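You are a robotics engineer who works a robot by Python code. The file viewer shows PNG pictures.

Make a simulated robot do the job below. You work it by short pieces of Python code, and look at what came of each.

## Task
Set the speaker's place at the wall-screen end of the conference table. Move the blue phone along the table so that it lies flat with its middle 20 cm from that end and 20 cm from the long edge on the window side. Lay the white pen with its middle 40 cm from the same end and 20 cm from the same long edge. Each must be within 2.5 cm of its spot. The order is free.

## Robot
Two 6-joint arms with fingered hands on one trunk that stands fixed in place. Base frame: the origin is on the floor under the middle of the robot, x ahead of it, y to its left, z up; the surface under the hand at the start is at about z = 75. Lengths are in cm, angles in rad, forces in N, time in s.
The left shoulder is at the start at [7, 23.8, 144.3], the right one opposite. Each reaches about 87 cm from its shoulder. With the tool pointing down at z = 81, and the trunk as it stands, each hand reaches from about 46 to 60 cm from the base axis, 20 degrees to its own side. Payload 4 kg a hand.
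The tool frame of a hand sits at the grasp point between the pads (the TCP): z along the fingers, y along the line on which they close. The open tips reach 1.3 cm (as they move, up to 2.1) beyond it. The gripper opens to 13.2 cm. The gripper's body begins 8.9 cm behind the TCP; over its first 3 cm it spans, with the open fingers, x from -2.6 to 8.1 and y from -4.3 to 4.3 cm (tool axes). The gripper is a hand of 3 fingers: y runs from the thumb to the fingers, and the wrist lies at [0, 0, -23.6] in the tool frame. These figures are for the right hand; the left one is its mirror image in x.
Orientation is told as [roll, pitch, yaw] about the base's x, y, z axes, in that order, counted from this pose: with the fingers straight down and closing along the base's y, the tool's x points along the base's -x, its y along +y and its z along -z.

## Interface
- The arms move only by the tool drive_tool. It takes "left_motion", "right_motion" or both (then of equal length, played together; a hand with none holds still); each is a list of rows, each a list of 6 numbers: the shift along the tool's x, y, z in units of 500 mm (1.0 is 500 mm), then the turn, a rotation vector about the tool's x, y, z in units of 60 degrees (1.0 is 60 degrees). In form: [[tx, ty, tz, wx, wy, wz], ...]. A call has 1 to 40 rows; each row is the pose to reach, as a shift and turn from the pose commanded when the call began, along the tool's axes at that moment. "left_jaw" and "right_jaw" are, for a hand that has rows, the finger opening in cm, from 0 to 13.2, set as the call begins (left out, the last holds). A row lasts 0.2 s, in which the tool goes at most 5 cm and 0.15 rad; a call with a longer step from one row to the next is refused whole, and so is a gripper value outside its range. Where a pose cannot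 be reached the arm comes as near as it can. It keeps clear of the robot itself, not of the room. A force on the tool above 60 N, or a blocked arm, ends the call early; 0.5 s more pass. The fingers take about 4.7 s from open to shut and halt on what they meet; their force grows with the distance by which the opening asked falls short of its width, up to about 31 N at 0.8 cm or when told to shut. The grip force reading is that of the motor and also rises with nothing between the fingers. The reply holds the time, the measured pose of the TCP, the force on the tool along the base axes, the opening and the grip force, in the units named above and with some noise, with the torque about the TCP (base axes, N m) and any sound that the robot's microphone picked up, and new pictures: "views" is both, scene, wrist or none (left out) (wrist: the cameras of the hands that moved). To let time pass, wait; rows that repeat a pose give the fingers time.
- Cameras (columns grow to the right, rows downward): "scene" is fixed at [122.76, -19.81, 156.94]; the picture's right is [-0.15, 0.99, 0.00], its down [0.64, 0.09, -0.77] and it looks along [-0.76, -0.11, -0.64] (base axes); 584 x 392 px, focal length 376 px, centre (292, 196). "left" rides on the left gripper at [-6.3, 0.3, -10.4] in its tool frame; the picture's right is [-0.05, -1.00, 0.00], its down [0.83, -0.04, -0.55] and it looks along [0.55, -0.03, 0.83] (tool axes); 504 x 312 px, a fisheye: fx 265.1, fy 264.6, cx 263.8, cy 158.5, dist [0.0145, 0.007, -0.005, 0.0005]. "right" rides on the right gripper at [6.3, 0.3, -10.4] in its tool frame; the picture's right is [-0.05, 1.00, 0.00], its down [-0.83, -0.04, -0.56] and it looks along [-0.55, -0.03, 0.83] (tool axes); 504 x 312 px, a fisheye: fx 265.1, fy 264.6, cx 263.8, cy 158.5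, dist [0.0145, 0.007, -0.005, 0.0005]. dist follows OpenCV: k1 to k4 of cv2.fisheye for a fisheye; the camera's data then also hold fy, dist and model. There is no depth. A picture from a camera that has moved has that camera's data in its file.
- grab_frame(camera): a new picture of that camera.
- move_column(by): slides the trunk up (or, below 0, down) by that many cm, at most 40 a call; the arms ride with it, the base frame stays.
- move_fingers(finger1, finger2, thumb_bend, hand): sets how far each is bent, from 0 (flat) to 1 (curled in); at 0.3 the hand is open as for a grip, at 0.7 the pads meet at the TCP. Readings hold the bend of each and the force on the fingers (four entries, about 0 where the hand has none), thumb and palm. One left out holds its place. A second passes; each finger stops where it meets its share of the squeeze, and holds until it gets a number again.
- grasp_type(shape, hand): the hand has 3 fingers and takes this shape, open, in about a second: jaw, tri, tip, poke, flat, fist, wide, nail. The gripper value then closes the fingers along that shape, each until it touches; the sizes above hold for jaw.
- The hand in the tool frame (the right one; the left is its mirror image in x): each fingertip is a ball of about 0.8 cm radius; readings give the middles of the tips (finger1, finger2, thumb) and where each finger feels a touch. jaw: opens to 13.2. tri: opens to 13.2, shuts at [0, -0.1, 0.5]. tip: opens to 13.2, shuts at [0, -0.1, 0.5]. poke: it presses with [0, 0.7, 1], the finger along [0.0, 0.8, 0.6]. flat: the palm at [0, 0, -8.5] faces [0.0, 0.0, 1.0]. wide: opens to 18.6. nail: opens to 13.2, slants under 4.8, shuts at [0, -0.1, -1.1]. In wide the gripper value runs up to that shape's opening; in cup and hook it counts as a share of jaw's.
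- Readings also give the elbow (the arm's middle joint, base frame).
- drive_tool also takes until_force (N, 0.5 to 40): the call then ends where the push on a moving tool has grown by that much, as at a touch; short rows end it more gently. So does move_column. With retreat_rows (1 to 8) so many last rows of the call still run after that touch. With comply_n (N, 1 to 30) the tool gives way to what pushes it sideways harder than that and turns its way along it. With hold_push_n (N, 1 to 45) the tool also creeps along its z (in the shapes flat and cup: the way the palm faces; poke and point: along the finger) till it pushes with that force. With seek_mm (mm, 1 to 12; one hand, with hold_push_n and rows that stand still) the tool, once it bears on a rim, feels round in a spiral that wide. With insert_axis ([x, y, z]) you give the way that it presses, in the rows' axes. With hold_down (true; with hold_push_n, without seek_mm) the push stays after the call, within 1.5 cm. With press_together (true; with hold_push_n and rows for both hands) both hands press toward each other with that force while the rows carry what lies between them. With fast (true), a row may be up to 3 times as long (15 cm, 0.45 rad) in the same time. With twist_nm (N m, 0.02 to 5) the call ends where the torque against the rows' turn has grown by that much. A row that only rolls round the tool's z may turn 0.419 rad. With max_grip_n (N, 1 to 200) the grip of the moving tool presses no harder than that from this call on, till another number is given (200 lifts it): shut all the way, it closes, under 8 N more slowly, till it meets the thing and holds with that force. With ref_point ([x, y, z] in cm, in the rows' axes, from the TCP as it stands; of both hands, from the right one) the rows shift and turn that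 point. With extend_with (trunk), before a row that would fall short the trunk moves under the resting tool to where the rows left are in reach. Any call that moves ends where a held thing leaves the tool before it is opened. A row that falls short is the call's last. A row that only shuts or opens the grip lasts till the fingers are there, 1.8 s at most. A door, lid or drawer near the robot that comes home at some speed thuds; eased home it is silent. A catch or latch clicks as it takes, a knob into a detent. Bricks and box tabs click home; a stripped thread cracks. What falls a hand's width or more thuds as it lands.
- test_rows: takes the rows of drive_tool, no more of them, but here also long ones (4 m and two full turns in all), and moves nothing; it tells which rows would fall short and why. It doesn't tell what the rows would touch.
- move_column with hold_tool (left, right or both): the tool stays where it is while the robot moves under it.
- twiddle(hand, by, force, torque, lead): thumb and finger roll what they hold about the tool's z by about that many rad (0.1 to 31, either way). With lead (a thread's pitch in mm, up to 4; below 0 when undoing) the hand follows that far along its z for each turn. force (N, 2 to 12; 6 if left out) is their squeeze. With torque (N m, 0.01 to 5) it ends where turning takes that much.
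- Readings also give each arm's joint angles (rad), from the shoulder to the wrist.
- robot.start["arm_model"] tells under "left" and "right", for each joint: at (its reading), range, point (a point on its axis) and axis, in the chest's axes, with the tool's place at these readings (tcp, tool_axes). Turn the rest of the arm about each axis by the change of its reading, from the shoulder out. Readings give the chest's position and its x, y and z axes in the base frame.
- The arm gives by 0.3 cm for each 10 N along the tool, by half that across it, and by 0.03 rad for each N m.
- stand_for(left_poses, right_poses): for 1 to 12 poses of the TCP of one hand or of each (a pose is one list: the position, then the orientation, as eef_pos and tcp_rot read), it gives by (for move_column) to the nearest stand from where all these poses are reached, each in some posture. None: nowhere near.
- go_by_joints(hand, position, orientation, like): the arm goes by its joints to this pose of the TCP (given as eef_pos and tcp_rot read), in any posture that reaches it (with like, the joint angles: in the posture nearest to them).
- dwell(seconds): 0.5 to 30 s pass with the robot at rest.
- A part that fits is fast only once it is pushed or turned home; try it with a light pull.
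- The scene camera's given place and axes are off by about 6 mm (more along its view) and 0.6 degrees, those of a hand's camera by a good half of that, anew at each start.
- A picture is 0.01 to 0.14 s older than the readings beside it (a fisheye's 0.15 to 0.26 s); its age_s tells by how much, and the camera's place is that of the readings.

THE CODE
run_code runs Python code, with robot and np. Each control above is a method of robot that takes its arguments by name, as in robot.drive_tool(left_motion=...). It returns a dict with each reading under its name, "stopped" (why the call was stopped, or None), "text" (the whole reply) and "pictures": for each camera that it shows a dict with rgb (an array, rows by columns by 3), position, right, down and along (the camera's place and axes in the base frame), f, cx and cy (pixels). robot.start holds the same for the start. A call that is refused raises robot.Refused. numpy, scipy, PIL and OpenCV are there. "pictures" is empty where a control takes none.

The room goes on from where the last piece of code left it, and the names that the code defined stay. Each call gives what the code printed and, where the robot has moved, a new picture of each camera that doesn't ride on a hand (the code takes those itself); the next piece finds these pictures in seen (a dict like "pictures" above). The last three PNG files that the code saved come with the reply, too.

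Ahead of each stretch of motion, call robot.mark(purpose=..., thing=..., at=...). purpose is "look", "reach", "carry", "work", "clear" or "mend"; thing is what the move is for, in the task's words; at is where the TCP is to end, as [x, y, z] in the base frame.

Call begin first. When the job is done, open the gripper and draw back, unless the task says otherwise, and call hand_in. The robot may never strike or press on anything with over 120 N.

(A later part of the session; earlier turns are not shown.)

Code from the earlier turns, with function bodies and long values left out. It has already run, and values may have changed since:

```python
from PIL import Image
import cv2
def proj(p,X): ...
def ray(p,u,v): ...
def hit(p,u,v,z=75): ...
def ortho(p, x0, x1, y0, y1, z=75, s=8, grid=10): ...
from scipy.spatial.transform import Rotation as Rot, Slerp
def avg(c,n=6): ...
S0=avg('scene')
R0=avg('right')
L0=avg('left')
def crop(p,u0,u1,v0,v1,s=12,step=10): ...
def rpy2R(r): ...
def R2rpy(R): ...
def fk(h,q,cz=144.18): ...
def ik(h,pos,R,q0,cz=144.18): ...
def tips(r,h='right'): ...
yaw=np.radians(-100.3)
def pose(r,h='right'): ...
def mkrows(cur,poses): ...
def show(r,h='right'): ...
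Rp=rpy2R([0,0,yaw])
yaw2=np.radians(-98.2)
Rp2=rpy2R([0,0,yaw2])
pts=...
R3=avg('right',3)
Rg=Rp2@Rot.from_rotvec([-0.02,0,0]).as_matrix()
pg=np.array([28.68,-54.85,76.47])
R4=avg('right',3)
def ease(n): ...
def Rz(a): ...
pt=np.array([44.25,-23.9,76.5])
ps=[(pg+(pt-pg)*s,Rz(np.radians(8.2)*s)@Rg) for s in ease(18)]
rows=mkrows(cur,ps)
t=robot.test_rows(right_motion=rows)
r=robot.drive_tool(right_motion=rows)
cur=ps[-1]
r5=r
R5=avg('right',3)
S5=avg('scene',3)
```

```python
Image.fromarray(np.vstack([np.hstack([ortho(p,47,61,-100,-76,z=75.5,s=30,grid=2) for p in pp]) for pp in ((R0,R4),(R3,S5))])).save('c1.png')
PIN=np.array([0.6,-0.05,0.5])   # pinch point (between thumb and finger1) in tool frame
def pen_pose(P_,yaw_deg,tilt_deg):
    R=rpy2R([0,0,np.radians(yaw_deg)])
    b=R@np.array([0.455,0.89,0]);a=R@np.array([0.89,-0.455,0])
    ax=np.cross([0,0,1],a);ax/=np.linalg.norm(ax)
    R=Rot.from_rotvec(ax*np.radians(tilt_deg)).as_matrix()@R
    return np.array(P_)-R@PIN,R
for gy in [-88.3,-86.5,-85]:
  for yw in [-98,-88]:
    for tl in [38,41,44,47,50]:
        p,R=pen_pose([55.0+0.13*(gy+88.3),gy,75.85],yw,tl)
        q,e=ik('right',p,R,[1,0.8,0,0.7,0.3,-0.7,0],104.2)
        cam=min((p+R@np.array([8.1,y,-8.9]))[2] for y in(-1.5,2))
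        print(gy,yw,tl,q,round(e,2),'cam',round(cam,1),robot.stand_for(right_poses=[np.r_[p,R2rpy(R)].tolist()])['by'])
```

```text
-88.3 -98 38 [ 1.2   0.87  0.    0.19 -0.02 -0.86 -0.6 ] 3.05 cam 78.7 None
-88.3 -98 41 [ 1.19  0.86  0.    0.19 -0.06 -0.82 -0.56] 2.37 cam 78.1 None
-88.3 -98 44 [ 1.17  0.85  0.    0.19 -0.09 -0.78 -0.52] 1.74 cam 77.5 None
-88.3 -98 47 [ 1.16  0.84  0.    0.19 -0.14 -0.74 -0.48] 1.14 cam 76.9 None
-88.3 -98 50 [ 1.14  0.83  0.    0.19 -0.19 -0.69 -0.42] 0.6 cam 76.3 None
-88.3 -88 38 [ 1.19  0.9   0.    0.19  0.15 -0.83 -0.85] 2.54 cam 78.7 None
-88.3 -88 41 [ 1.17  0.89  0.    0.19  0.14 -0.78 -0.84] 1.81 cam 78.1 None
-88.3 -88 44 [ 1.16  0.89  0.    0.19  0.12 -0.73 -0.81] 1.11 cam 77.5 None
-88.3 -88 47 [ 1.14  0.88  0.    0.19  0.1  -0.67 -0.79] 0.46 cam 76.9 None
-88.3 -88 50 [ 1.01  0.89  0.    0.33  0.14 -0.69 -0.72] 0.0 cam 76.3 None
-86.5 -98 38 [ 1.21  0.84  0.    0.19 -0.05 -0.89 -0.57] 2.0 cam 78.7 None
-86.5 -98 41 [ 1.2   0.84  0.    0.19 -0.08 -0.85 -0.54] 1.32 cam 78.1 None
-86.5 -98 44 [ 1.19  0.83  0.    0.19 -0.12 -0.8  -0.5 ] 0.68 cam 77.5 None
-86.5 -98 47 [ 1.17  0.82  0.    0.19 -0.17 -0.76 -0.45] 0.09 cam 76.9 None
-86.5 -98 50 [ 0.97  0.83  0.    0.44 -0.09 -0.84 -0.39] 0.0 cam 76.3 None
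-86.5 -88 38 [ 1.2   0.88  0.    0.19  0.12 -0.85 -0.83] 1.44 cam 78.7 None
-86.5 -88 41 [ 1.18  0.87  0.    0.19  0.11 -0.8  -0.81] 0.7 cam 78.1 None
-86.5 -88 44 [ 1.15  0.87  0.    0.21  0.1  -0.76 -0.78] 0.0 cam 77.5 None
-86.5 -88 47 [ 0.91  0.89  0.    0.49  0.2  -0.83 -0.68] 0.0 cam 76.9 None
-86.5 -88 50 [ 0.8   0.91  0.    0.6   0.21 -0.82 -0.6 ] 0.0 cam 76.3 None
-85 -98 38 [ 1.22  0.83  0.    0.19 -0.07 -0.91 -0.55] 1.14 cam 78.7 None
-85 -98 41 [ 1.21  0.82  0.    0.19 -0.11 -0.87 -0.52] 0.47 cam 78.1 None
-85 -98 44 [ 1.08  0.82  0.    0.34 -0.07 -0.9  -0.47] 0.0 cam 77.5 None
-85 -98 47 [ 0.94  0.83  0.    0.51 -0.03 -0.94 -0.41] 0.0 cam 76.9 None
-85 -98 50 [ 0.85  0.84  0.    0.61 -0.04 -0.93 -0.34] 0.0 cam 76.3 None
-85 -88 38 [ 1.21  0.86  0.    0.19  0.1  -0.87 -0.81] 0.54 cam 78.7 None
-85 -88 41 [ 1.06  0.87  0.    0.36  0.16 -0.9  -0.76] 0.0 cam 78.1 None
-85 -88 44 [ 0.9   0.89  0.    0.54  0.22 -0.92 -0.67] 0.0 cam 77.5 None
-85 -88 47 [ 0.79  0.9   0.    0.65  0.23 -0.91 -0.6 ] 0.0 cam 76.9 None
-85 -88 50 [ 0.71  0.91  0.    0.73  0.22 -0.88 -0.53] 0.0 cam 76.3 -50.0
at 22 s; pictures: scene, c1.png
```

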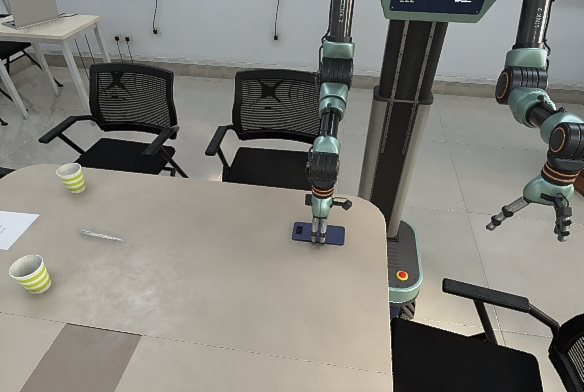

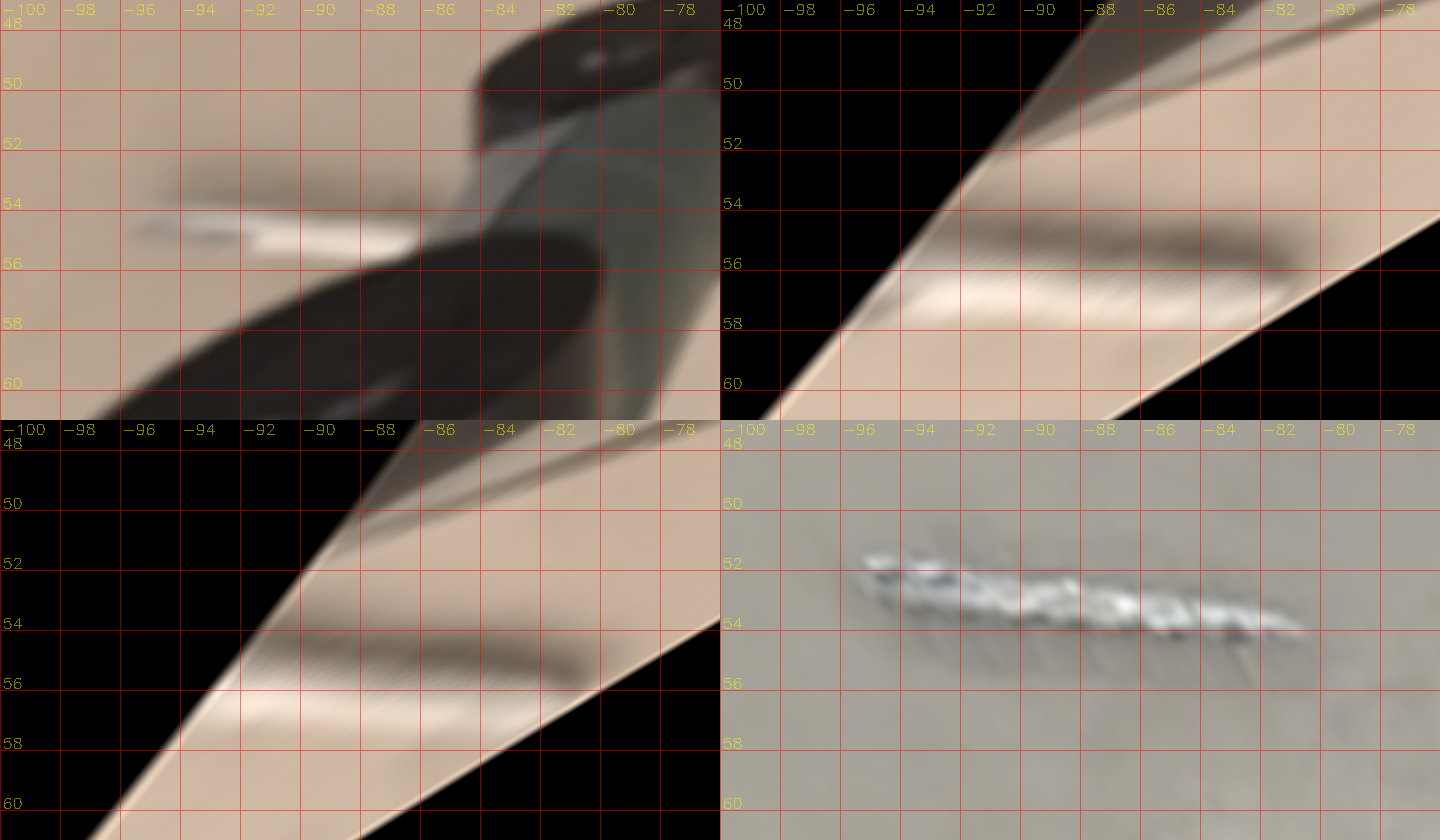

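```python
for dx in [4,5,6,6.5,7,7.5,8,9]:
    p=cur[0]+np.array([dx,0,0])
    q,e=ik('right',p,cur[1],r5['right_joint angles'],144.16)
    pts_=fk('right',q,144.16)[2]
    print(dx,q,round(e,2),round(np.linalg.norm(pts_[5]-pts_[1]),2),robot.test_rows(right_motion=mkrows(cur,[(p,cur[1])]))['text'][:400])
print()
for gy,yw,tl in [(-84,-98,42),(-84,-93,42),(-84,-88,40),(-84,-88,42),(-85,-88,42),(-85,-88,44),(-85,-80,42),(-86.5,-80,45)]:
    p,R=pen_pose([55.0+0.12*(gy+87.9),gy,75.85],yw,tl)
    for dz in (40,46):
        q,e=ik('right',p,R,[1,0.8,0,0.7,0.3,-0.7,0],144.16-dz)
        print(gy,yw,tl,dz,q,round(e,2),robot.test_rows(right_motion=mkrows(cur,[(p+[0,0,dz],R)]))['text'][:300])
```

```text
4 [ 0.31  0.    0.    0.88  0.   -1.17 -0.  ] 0.0 60.06 every row is in reach
right fingertips at the last pose, as now bent (base frame): [[52.3, -22.7, 76.0], [52.3, -25.1, 76.0], [43.6, -23.9, 76.0]]
5 [ 0.35  0.    0.    0.82  0.   -1.15 -0.  ] 0.0 60.75 every row is in reach
right fingertips at the last pose, as now bent (base frame): [[53.3, -22.7, 76.0], [53.3, -25.1, 76.0], [44.6, -23.9, 76.0]]
6 [ 0.4   0.    0.    0.74  0.   -1.12 -0.  ] 0.0 61.44 every row is in reach
right fingertips at the last pose, as now bent (base frame): [[54.3, -22.7, 76.0], [54.3, -25.1, 76.0], [45.6, -23.9, 76.0]]
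6.5 [ 0.43  0.    0.    0.7   0.   -1.11 -0.  ] 0.0 61.79 every row is in reach
right fingertips at the last pose, as now bent (base frame): [[54.8, -22.7, 76.0], [54.8, -25.1, 76.0], [46.1, -23.9, 76.0]]
7 [ 0.46  0.    0.    0.66  0.   -1.09 -0.  ] 0.0 62.14 every row is in reach
right fingertips at the last pose, as now bent (base frame): [[55.3, -22.7, 76.0], [55.3, -25.1, 76.0], [46.6, -23.9, 76.0]]
7.5 [ 0.49  0.    0.    0.61  0.   -1.07 -0.  ] 0.0 62.5 every row is in reach
right fingertips at the last pose, as now bent (base frame): [[55.8, -22.7, 76.0], [55.8, -25.1, 76.0], [47.1, -23.9, 76.0]]
8 [ 0.52  0.    0.    0.55  0.   -1.05 -0.  ] 0.0 62.85 every row is in reach
right fingertips at the last pose, as now bent (base frame): [[56.3, -22.7, 76.0], [56.3, -25.1, 76.0], [47.6, -23.9, 76.0]]
9 [ 0.61  0.    0.    0.39  0.   -0.98 -0.  ] 0.0 63.57 every row is in reach
right fingertips at the last pose, as now bent (base frame): [[57.3, -22.7, 76.0], [57.3, -25.1, 76.0], [48.6, -23.9, 76.0]]

-84 -98 42 40 [ 1.04  0.82  0.    0.42 -0.02 -0.98 -0.48] 0.0 every row is in reach
right fingertips at the last pose, as now bent (base frame): [[59.5, -83.7, 116.6], [59.0, -85.6, 118.1], [50.9, -84.3, 114.9]]
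-84 -98 42 46 [ 1.07  0.85  0.    0.56 -0.   -1.14 -0.52] 0.0 every row is in reach
right fingertips at the last pose, as now bent (base frame): [[59.5, -83.7, 122.6], [59.0, -85.6, 124.1], [50.9, -84.3, 120.8]]
-84 -93 42 40 [ 0.95  0.86  0.    0.52  0.11 -0.99 -0.57] 0.0 every row is in reach
right fingertips at the last pose, as now bent (base frame): [[59.4, -83.4, 116.6], [59.1, -85.3, 118.1], [50.9, -84.7, 114.9]]
-84 -93 42 46 [ 1.    0.89  0.    0.63  0.11 -1.14 -0.61] 0.0 every row is in reach
right fingertips at the last pose, as now bent (base frame): [[59.4, -83.4, 122.6], [59.1, -85.3, 124.1], [50.9, -84.7, 120.8]]
-84 -88 40 40 [ 0.98  0.88  0.    0.48  0.2  -0.98 -0.72] 0.0 every row is in reach
right fingertips at the last pose, as now bent (base frame): [[59.4, -83.0, 116.6], [59.2, -85.0, 118.0], [51.0, -85.0, 114.9]]
-84 -88 40 46 [ 1.03  0.91  0.    0.59  0.2  -1.13 -0.74] 0.0 every row is in reach
right fingertips at the last pose, as now bent (base frame): [[59.4, -83.0, 122.6], [59.2, -85.0, 124.0], [51.0, -85.0, 120.9]]
-84 -88 42 40 [ 0.89  0.89  0.    0.58  0.23 -0.98 -0.67] 0.0 every row is in reach
right fingertips at the last pose, as now bent (base frame): [[59.4, -83.0, 116.6], [59.2, -84.9, 118.1], [51.0, -85.1, 114.9]]
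-84 -88 42 46 [ 0.95  0.92  0.    0.68  0.23 -1.12 -0.7 ] 0.0 every row is in reach
right fingertips at the last pose, as now bent (base frame): [[59.4, -83.0, 122.6], [59.2, -84.9, 124.1], [51.0, -85.1, 120.8]]
-85 -88 42 40 [ 0.98  0.88  0.    0.45  0.19 -0.92 -0.72] 0.0 every row is in reach
right fingertips at the last pose, as now bent (base frame): [[59.2, -84.0, 116.6], [59.1, -85.9, 118.1], [50.9, -86.1, 114.9]]
-85 -88 42 46 [ 1.02  0.91  0.    0.58  0.2  -1.08 -0.74] 0.0 every row is in reach
right fingertips at the last pose, as now bent (base frame): [[59.2, -84.0, 122.6], [59.1, -85.9, 124.1], [50.9, -86.1, 120.9]]
-85 -88 44 40 [ 0.89  0.89  0.    0.55  0.22 -0.93 -0.67] 0.0 every row is in reach
right fingertips at the last pose, as now bent (base frame): [[59.2, -84.0, 116.7], [59.0, -85.9, 118.2], [50.9, -86.1, 114.8]]
-85 -88 44 46 [ 0.94  0.93  0.    0.66  0.22 -1.07 -0.7 ] 0.0 every row is in reach
right fingertips at the last pose, as now bent (base frame): [[59.2, -84.0, 122.7], [59.0, -85.9, 124.2], [50.9, -86.1, 120.8]]
-85 -80 42 40 [ 0.92  0.92  0.    0.5   0.38 -0.91 -0.91] 0.0 every row is in reach
right fingertips at the last pose, as now bent (base frame): [[59.1, -83.5, 116.6], [59.2, -85.4, 118.1], [51.1, -86.7, 114.9]]
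-85 -80 42 46 [ 0.97  0.96  0.    0.61  0.37 -1.06 -0.91] 0.0 every row is in reach
right fingertips at the last pose, as now bent (base frame): [[59.1, -83.5, 122.6], [59.2, -85.4, 124.1], [51.1, -86.7, 120.9]]
-86.5 -80 45 40 [ 0.94  0.93  0.    0.44  0.38 -0.81 -0.95] 0.0 every row is in reach
right fingertips at the last pose, as now bent (base frame): [[58.9, -85.0, 116.7], [58.9, -86.8, 118.2], [50.9, -88.2, 114.8]]
-86.5 -80 45 46 [ 0.96  0.97  0.    0.58  0.38 -0.97 -0.92] 0.0 every row is in reach
right fingertips at the last pose, as now bent (base frame): [[58.9, -85.0, 122.7], [58.9, -86.8, 124.2], [50.9, -88.2, 120.8]]
at 22 s; pictures: scene
```

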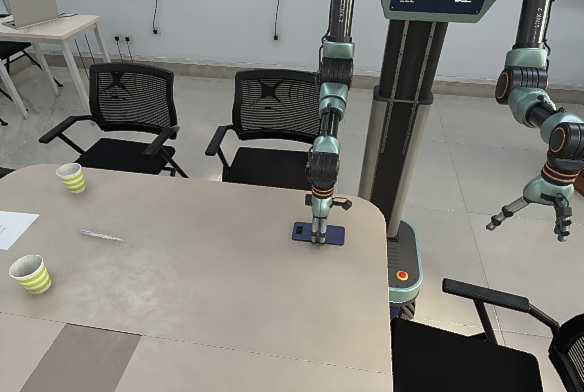

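```python
ps=[(pt+[0,0,dz],cur[1]) for dz in [0,0,0.15,0.7,1.8,3.2,4.5]]
robot.mark(purpose='clear',thing='blue phone',at=ps[-1][0].tolist())
r=robot.drive_tool(right_motion=mkrows(cur,ps),right_jaw=9.0);cur=ps[-1]
show(r);r6=r
R6=avg('right',3)
Image.fromarray(ortho(R6,32,56,-37,-11,z=75.9,s=30,grid=2)).save('c1.png')
pG,RG=pen_pose([55.4,-84.3,75.85],-93,41.5)
pM=np.array([53.0,-66.0,90.0])
for cz in [144.2,134,124,114,104.2]:
    q,e=ik('right',pM,RG,[.5,.6,0,1.0,0.3,-0.7,0],cz);print(cz,q,round(e,2),fk('right',q,cz)[2][[3,5]].ravel())
def interp(a,b,ss,zs=None):
    sl=Slerp([0,1],Rot.from_matrix([a[1],b[1]]));out=[]
    for i,s in enumerate(ss):
        p=a[0]+(b[0]-a[0])*s
        if zs is not None: p[2]=a[0][2]+(b[0][2]-a[0][2])*zs[i]
        out.append((p,sl(min(s,1)).as_matrix()))
    return out
ss=ease(16);psM=interp(cur,(pM,RG),ss,1-(1-ss)**1.6)
q=r['right_joint angles']
for p,R in psM:
    q,e=ik('right',p,R,q,144.2);print(p,q,round(e,2))
```

```text
t 24.1 stopped None
  eef_pos [44.25, -23.79, 80.93]
  tcp_rot [0.023, 0.003, -1.568]
  wrist_force [0.3, -0.1, 0.6]
  wrist_torque [-0.03, 0.03, 0.01]
  gripper_width 9.06
  gripper_force 0.0
  bend [0.43, 0.43, 0.43]
  finger forces [0.0, 0.0, 0.1, 0.0, 0.0, 0.0]
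  fingertips [[1.15, 5.24, 0.6], [-1.12, 5.31, 0.55], [0.08, -5.4, 0.36]]
  joint angles [0.087, 0.003, 0.0, 1.328, 0.003, -1.389, -0.003]
  elbow [12.79, -23.75, 112.68]
  chest [0.36, 0.0, 144.16] {"right joints allow a turn about the tool's z of": [2.967, -2.967]}
144.2 [ 0.37  0.52  0.    0.82 -0.17 -0.84  0.04] 0.0 [ 19.67 -39.81 119.4   46.61 -51.7  107.7 ]
134 [ 0.25  0.67  0.    1.24  0.02 -1.17 -0.01] 0.0 [ 16.09 -43.64 110.43  46.62 -51.7  107.7 ]
124 [ 0.26  0.82  0.    1.47  0.17 -1.4  -0.03] 0.0 [ 15.5  -47.21 103.72  46.62 -51.7  107.7 ]
114 [ 0.37  0.94  0.    1.58  0.29 -1.61 -0.08] 0.0 [ 16.66 -49.65  97.56  46.62 -51.7  107.7 ]
104.2 [ 0.6   0.96  0.    1.6   0.29 -1.8  -0.21] 0.0 [ 19.88 -49.98  90.77  46.62 -51.7  107.7 ]
[ 44.35 -24.37  81.16] [ 0.1   0.01  0.    1.32  0.   -1.39 -0.  ] 0.0
[ 44.63 -25.71  81.61] [ 0.1   0.03  0.    1.33  0.   -1.4  -0.  ] 0.0
[ 45.06 -27.79  82.29] [ 0.1   0.06  0.    1.35  0.   -1.4   0.  ] 0.0
[ 45.62 -30.48  83.14] [ 0.1   0.1   0.    1.37  0.   -1.4   0.  ] 0.0
[ 46.28 -33.66  84.1 ] [ 0.1   0.16  0.    1.38  0.   -1.39  0.  ] 0.0
[ 47.02 -37.22  85.1 ] [ 0.11  0.21  0.    1.39  0.01 -1.38  0.  ] 0.0
[ 47.81 -41.02  86.1 ] [ 0.11  0.27  0.    1.37  0.01 -1.35  0.01] 0.0
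[ 48.62 -44.95  87.03] [ 0.13  0.33  0.    1.35  0.   -1.31  0.01] 0.0
[ 49.44 -48.88  87.87] [ 0.15  0.38  0.    1.3  -0.01 -1.26  0.01] 0.0
[ 50.23 -52.68  88.57] [ 0.17  0.43  0.    1.24 -0.02 -1.19  0.01] 0.0
[ 50.97 -56.24  89.13] [ 0.2   0.46  0.    1.17 -0.04 -1.12  0.02] 0.0
[ 51.63 -59.42  89.54] [ 0.24  0.49  0.    1.08 -0.07 -1.05  0.02] 0.0
[ 52.19 -62.11  89.8 ] [ 0.28  0.51  0.    0.99 -0.1  -0.97  0.02] 0.0
[ 52.62 -64.19  89.94] [ 0.32  0.52  0.    0.91 -0.13 -0.91  0.03] 0.0
[ 52.9  -65.53  89.99] [ 0.35  0.52  0.    0.84 -0.16 -0.86  0.04] 0.0
[ 53. -66.  90.] [ 0.37  0.52  0.    0.82 -0.17 -0.84  0.04] 0.0
at 24 s; pictures: scene, c1.png
```

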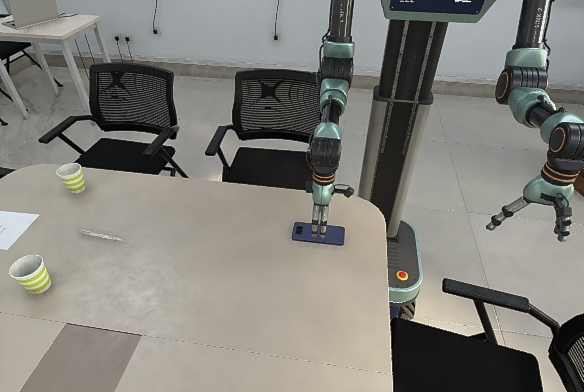

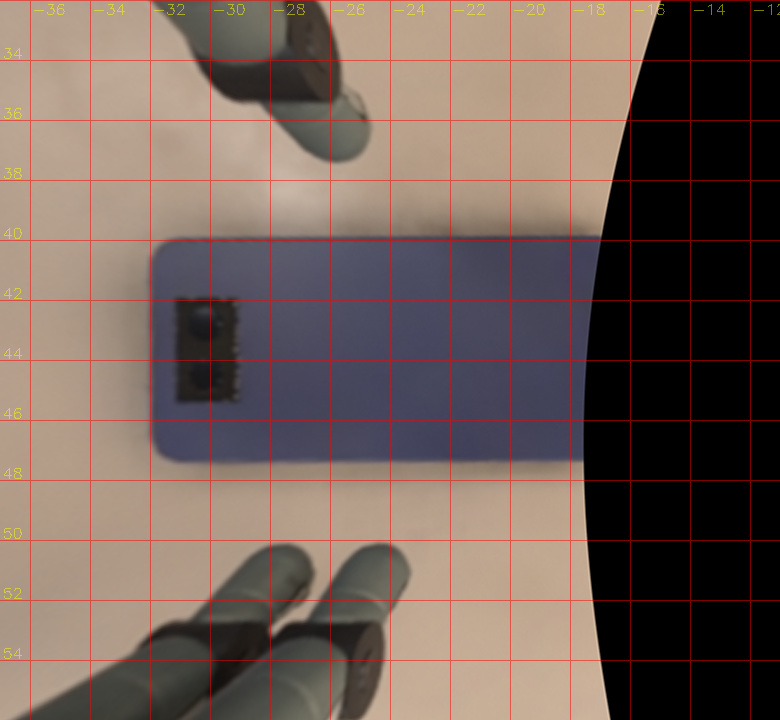

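```python
curL=pose(r6,'left');sh=np.array([7,23.65,144.2])
psL=[]
for s in ss:
    Q=Rot.from_rotvec([0,-0.35*s,0]).as_matrix();psL.append((sh+Q@(curL[0]-sh),Q@curL[1]))
rowsL=mkrows(curL,psL);rowsR=mkrows(cur,psM)
t=robot.test_rows(left_motion=rowsL,right_motion=rowsR)['text'];print(t,psL[-1][0])
assert t.startswith('every row')
robot.mark(purpose='reach',thing='white pen',at=pG.tolist())
r=robot.drive_tool(left_motion=rowsL,right_motion=rowsR,right_jaw=3.0);cur=psM[-1];curL=psL[-1]
show(r);print(r['left_eef_pos'],r['left_elbow']);r7=r
R7=avg('right',4);L7=avg('left',2)
Image.fromarray(R7['rgb']).resize((1512,936),Image.LANCZOS).save('c2.png')
Image.fromarray(L7['rgb']).resize((1512,936),Image.LANCZOS).save('c3.png')
Image.fromarray(ortho(R7,47,61,-100,-76,z=75.5,s=40,grid=2)).save('c1.png')
```

```text
every row is in reach
left fingertips at the last pose, as now bent (base frame): [[69.4, 31.1, 114.8], [67.2, 31.1, 114.0], [68.3, 16.2, 114.5]]
right fingertips at the last pose, as now bent (base frame): [[58.4, -65.1, 90.4], [58.0, -67.0, 91.8], [48.0, -66.5, 88.1]] [ 68.16  23.87 114.74]
t 28.4 stopped None
  eef_pos [53.06, -65.94, 89.96]
  tcp_rot [0.378, -0.627, -1.743]
  wrist_force [0.1, 0.3, 0.0]
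  wrist_torque [-0.01, -0.01, -0.01]
  gripper_width 2.96
  gripper_force 0.0
  bend [0.61, 0.61, 0.61]
  finger forces [0.0, 0.1, 0.0, 0.0, 0.0, 0.0]
  fingertips [[1.2, 2.35, 0.46], [-1.19, 2.29, 0.48], [0.03, -2.37, 0.47]]
  joint angles [0.344, 0.532, 0.0, 0.853, -0.15, -0.857, 0.033]
  elbow [19.16, -40.07, 119.17]
  chest [0.47, -0.12, 144.31] {"left joints allow a turn about the tool's z of": [4.538, -1.396], "right joints allow a turn about the tool's z of": [2.967, -2.967]}
[68.17, 24.01, 114.86] [31.22, 23.97, 123.43]
at 28 s; pictures: scene, c2.png, c3.png, c1.png
```

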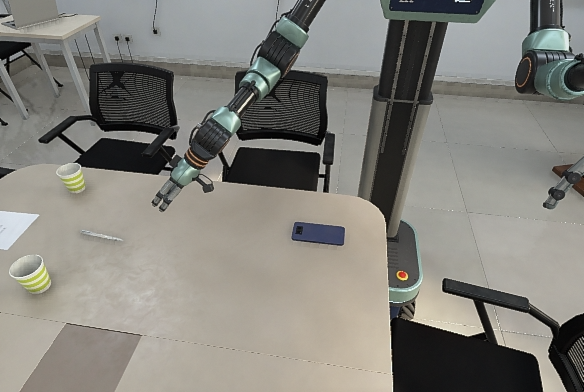

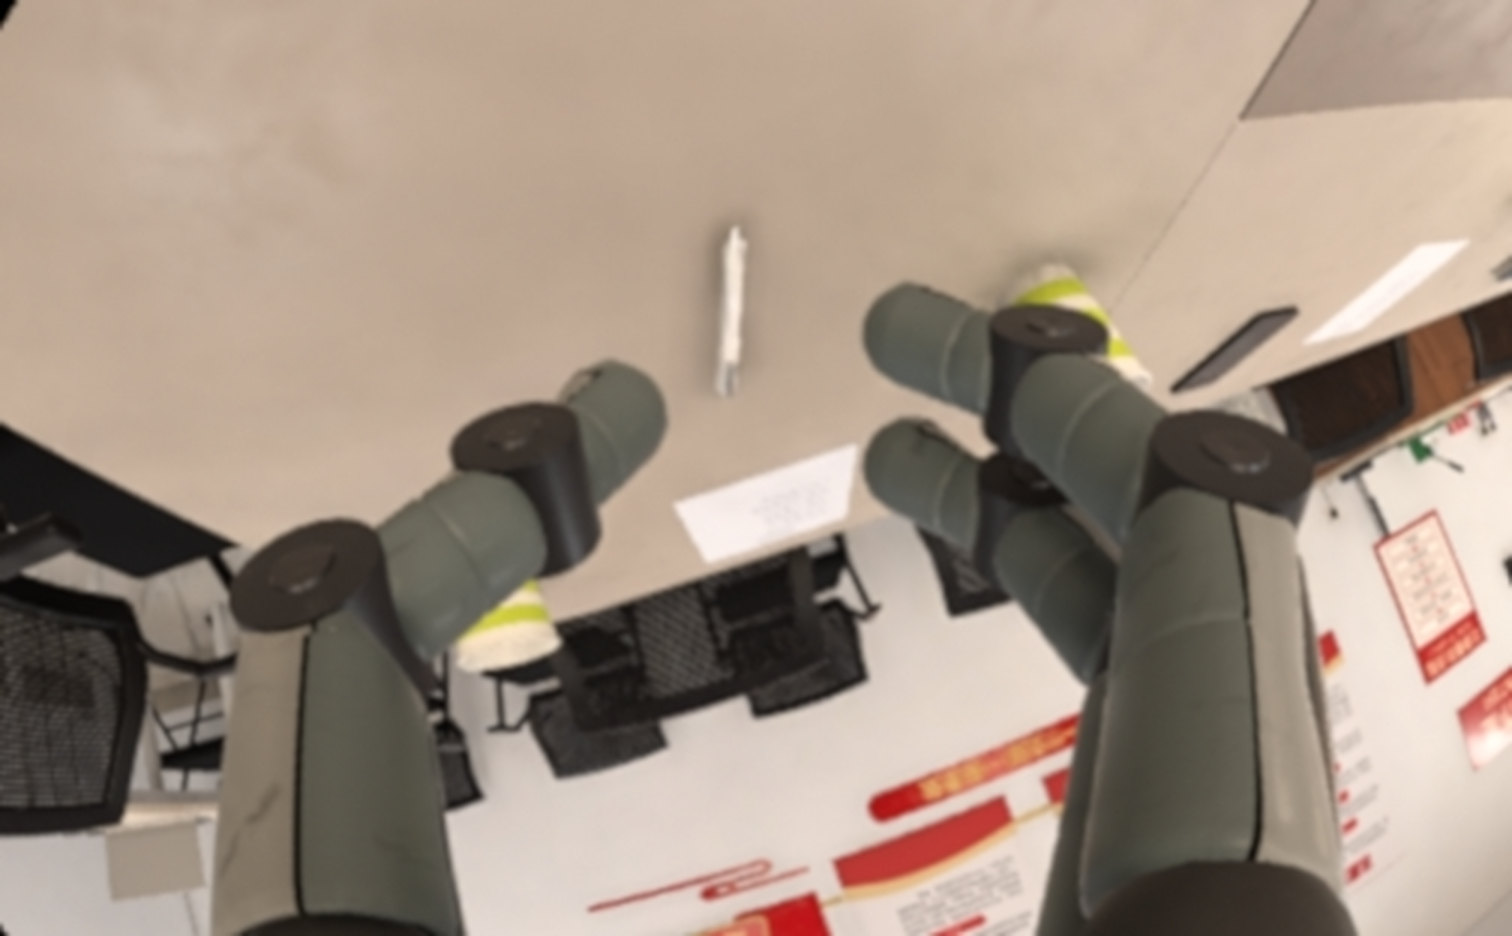

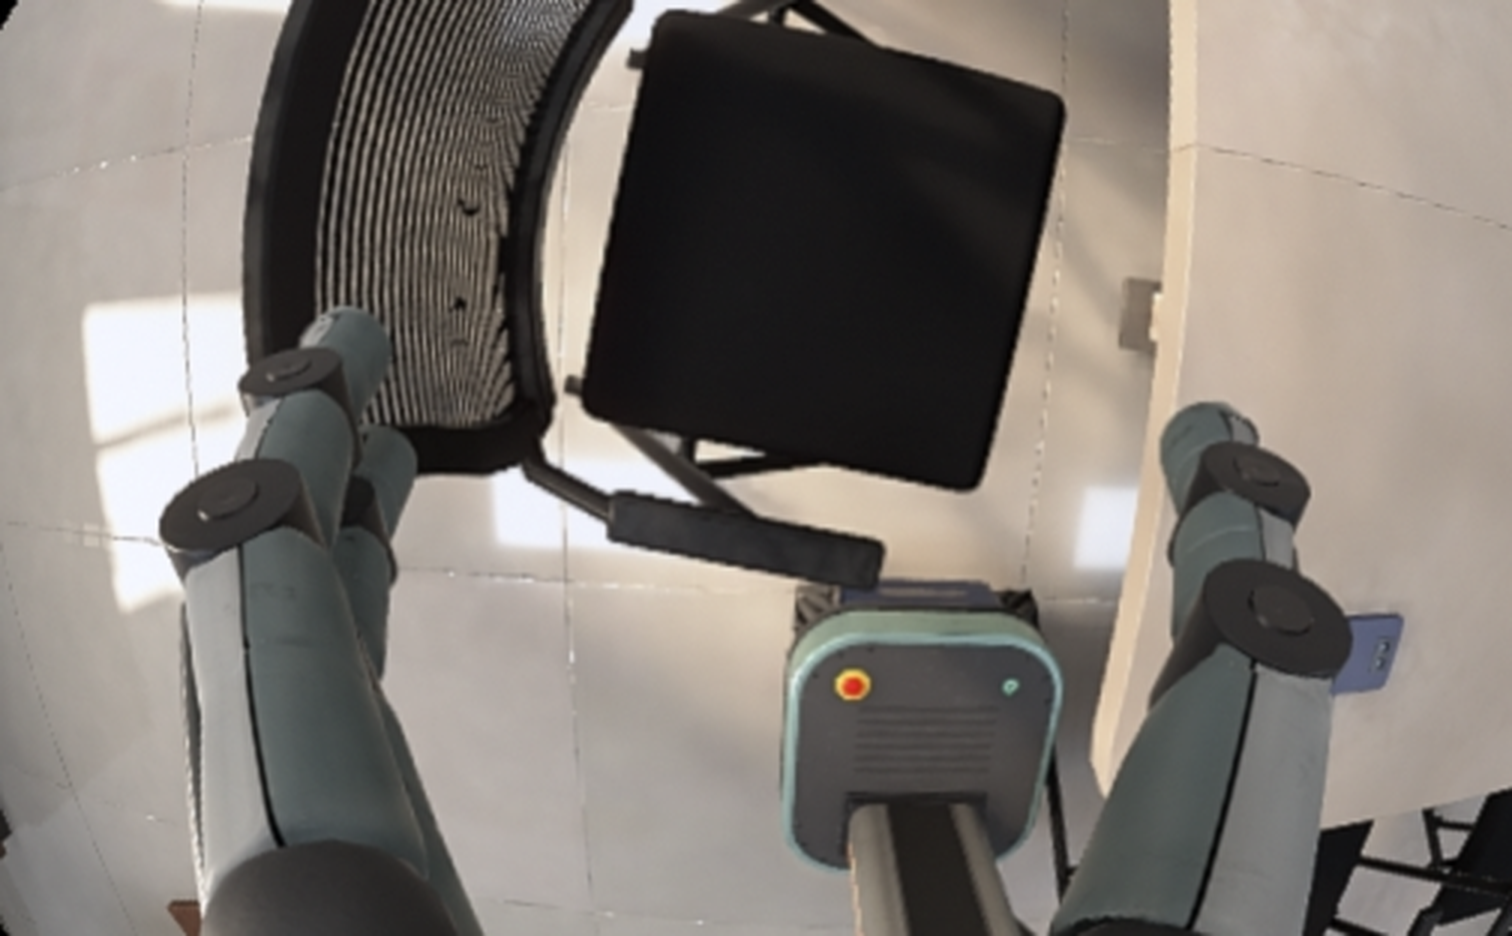

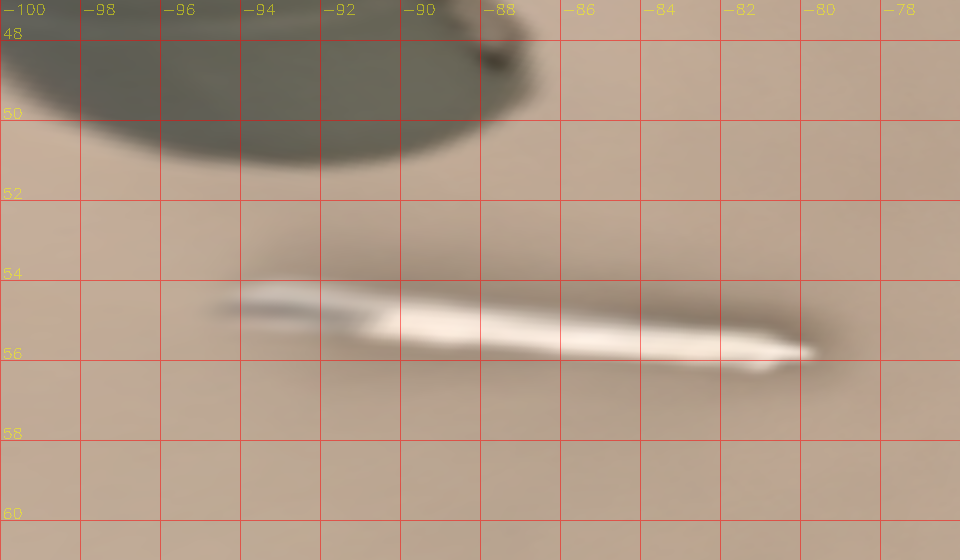

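```python
robot.mark(purpose='reach',thing='white pen',at=pG.tolist())
r=robot.move_column(by=-40,hold_tool='right')
show(r);print(r['left_eef_pos'],r['left_elbow'],r['left_wrist_force']);r8=r
R8=avg('right',4)
Image.fromarray(ortho(R8,47,61,-100,-76,z=75.5,s=40,grid=2)).save('c1.png')
```

```text
t 34.7 stopped None
  eef_pos [53.06, -66.02, 90.13]
  tcp_rot [0.378, -0.627, -1.744]
  wrist_force [0.9, 0.0, 0.4]
  wrist_torque [-0.02, 0.02, -0.04]
  gripper_width 2.96
  gripper_force 0.1
  bend [0.61, 0.61, 0.61]
  finger forces [0.0, 0.0, 0.1, 0.1, 0.0, 0.0]
  fingertips [[1.2, 2.35, 0.46], [-1.19, 2.29, 0.48], [0.03, -2.37, 0.47]]
  joint angles [0.595, 0.974, 0.0, 1.613, 0.316, -1.808, -0.204]
  elbow [19.36, -50.28, 91.14]
  chest [0.3, -0.14, 104.42] {}
[68.05, 23.86, 74.83] [31.58, 24.15, 83.62] [-0.5, -0.1, -0.4]
at 35 s; pictures: scene, c1.png
```

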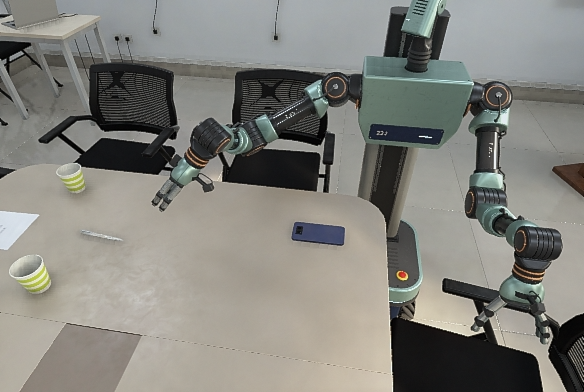

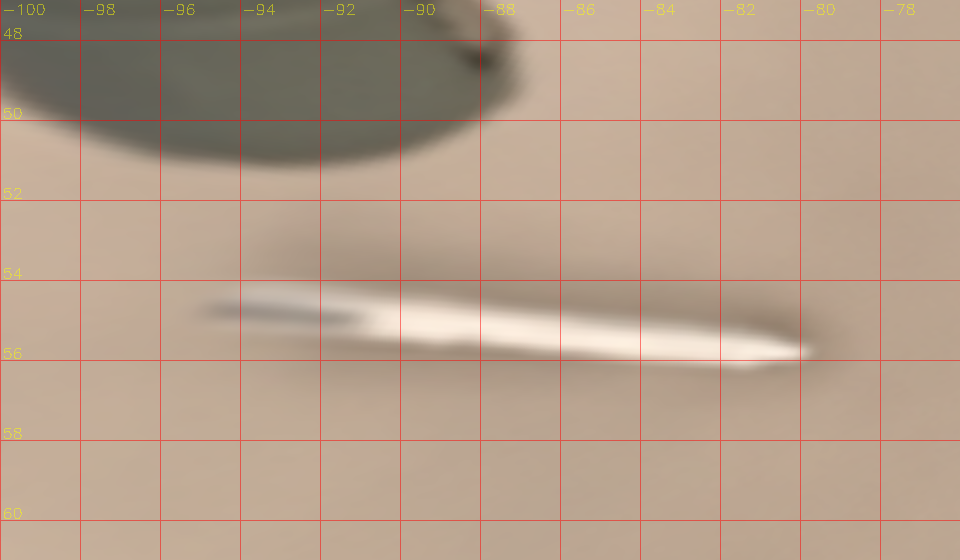

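```python
pP,RG=pen_pose([55.7,-84.3,78.3],-93,41.5)
cur=(np.array([53.0,-66.05,90.1]),RG)
ss=ease(12);ps=interp(cur,(pP,RG),ss,ss**1.3)
rows=mkrows(cur,ps);t=robot.test_rows(right_motion=rows)['text'];print(t);assert t.startswith('every row')
robot.mark(purpose='reach',thing='white pen',at=(pP-[0,0,2.4]).tolist())
r=robot.drive_tool(right_motion=rows,right_jaw=2.4);cur=ps[-1]
show(r);print(tips(r),pP);r9=r
R9=avg('right',4);S9=avg('scene',4)
im=np.array(Image.fromarray(R9['rgb']).resize((1512,936),Image.LANCZOS))
for t_ in tips(r):
    uv=proj(R9,t_)*3+1;rad=3*265*0.8/np.linalg.norm(t_-R9['position']);cv2.circle(im,tuple(int(x) for x in uv),int(rad),(255,0,0),1)
Image.fromarray(im).save('c2.png')
Image.fromarray(np.vstack([ortho(R9,49,61,-100,-76,z=75.5,s=40,grid=2),ortho(S9,47,59,-100,-76,z=75.5,s=40,grid=2)])).save('c1.png')
```

```text
every row is in reach
right fingertips at the last pose, as now bent (base frame): [[58.0, -83.7, 78.5], [57.7, -85.6, 79.9], [53.3, -84.8, 77.9]]
t 37.7 stopped None
  eef_pos [55.52, -84.25, 78.88]
  tcp_rot [0.378, -0.627, -1.743]
  wrist_force [-0.1, -0.3, -0.3]
  wrist_torque [-0.04, 0.03, 0.02]
  gripper_width 2.32
  gripper_force 0.0
  bend [0.63, 0.63, 0.62]
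  finger forces [0.0, 0.0, 0.1, 0.0, 0.0, 0.0]
  fingertips [[1.21, 1.88, 0.54], [-1.25, 2.08, 0.65], [-0.02, -2.1, 0.39]]
  joint angles [0.993, 0.869, 0.0, 0.539, 0.115, -1.047, -0.604]
  elbow [25.99, -48.43, 95.67]
  chest [0.32, -0.17, 104.42] {"right joints allow a turn about the tool's z of": [3.491, -2.269]}
[[ 57.62 -83.51  78.33]
 [ 57.5  -85.53  79.75]
 [ 53.62 -84.61  77.97]] [ 55.53 -84.47  79.04]
at 38 s; pictures: scene, c2.png, c1.png
```

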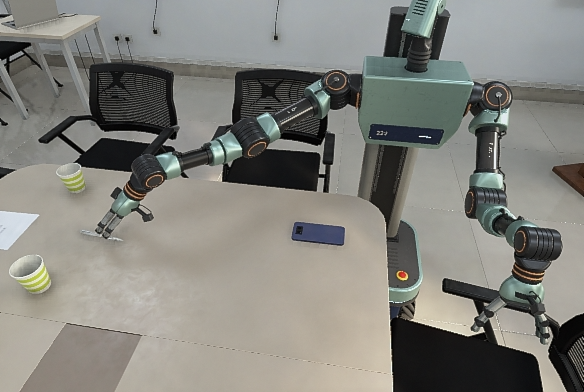

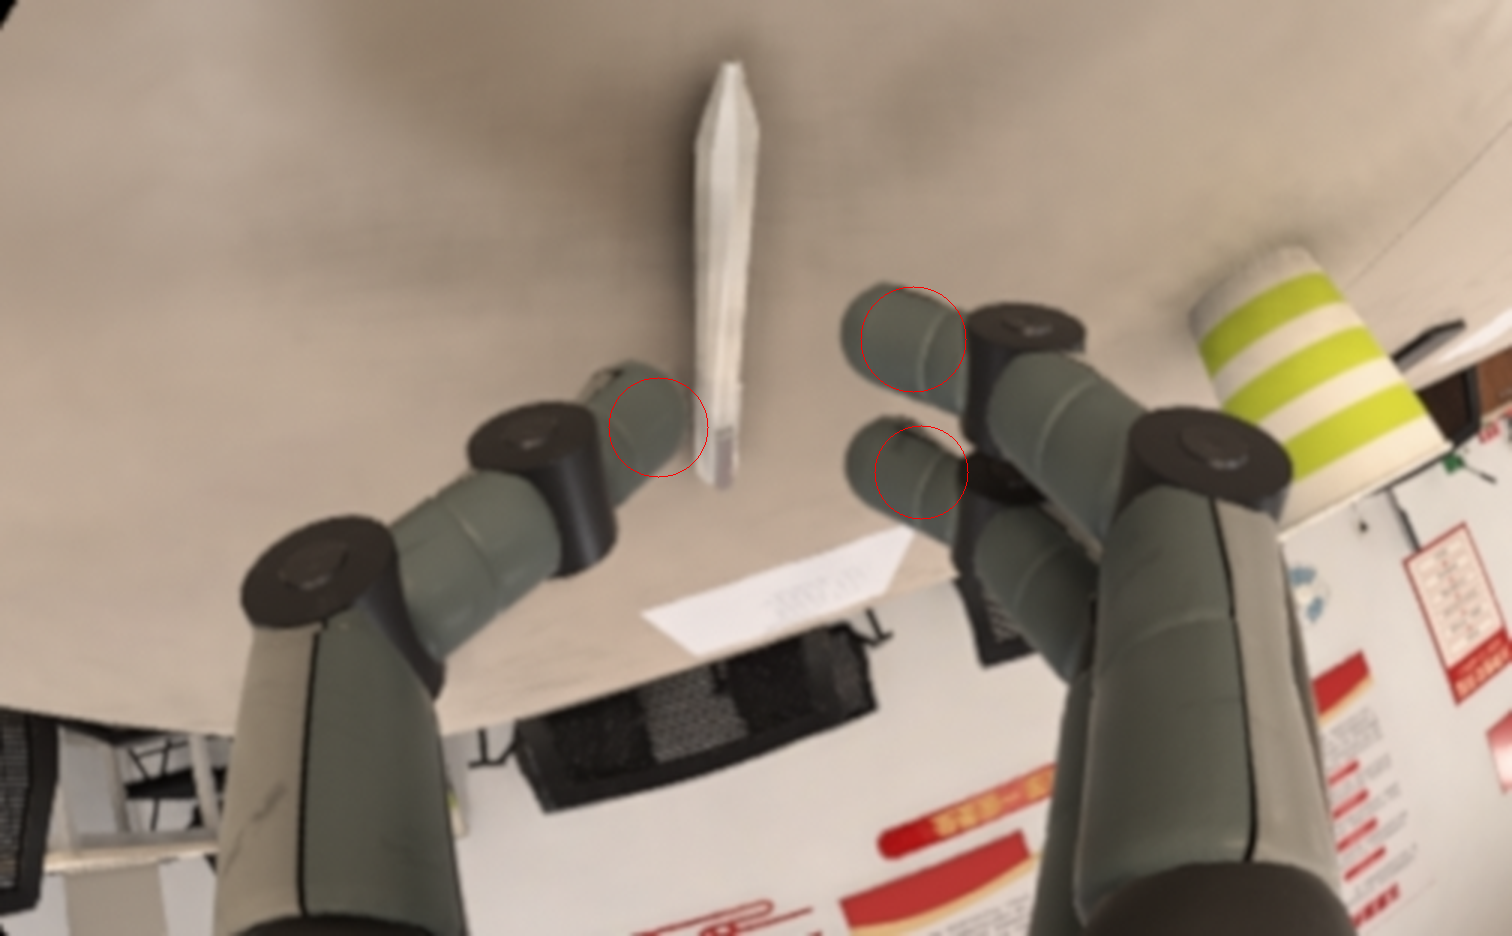

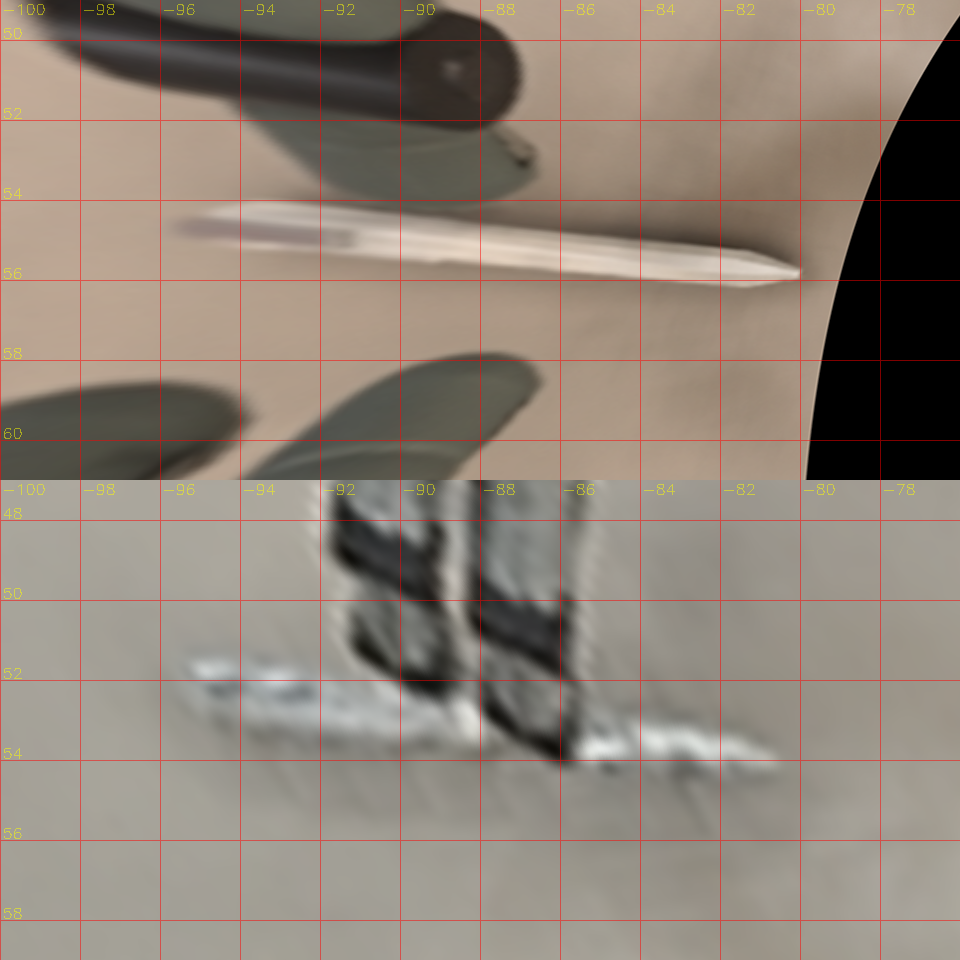

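```python
dzs=[0.4,0.9,1.35,1.65]+list(np.arange(1.8,3.0,0.09))
ps=[(pP+np.array([0.15*min(1,d/1.3),0,-d]),RG) for d in dzs]
rows=mkrows(cur,ps);t=robot.test_rows(right_motion=rows)['text'];print(t);assert t.startswith('every row')
robot.mark(purpose='reach',thing='white pen',at=(pP+[0.15,0,-2.3]).tolist())
r=robot.drive_tool(right_motion=rows,until_force=2.0)
show(r);print(tips(r));r10=r
R10=avg('right',3)
Image.fromarray(R10['rgb']).resize((1512,936),Image.LANCZOS).save('c2.png')
Image.fromarray(ortho(R10,49,61,-100,-76,z=75.5,s=40,grid=2)).save('c1.png')
```

```text
every row is in reach
right fingertips at the last pose, as now bent (base frame): [[57.8, -83.7, 75.4], [57.6, -85.6, 76.8], [53.8, -84.8, 75.0]]
t 39.8 stopped stopped in row 8 (right hand): the force on the tool changed by as much as was asked; the commanded pose now lies on the row's line, as far along as the tool got
  eef_pos [55.72, -84.42, 77.27]
  tcp_rot [0.378, -0.627, -1.743]
  wrist_force [0.2, 0.7, 1.7]
  wrist_torque [0.04, 0.01, -0.05]
  gripper_width 2.23
  gripper_force 0.1
  bend [0.63, 0.63, 0.63]
  finger forces [0.0, 0.0, 0.1, 0.0, 1.1, 0.0]
  fingertips [[1.21, 1.88, 0.54], [-1.25, 2.08, 0.65], [-0.02, -2.1, 0.39]]
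  joint angles [1.019, 0.85, 0.0, 0.456, 0.087, -0.979, -0.604]
  elbow [26.49, -48.0, 95.7]
  chest [0.31, -0.14, 104.42] {'right_touch': [None, None, [0.5, -2.28, 1.53]], "right joints allow a turn about the tool's z of": [3.491, -2.269], 'stopped in row 8 (right hand)': "the force on the tool changed by as much as was asked; the commanded pose now lies on the row's line, as far along as the tool got"}
[[ 57.82 -83.68  76.72]
 [ 57.7  -85.7   78.14]
 [ 53.82 -84.78  76.36]]
at 40 s; pictures: scene, c2.png, c1.png
```

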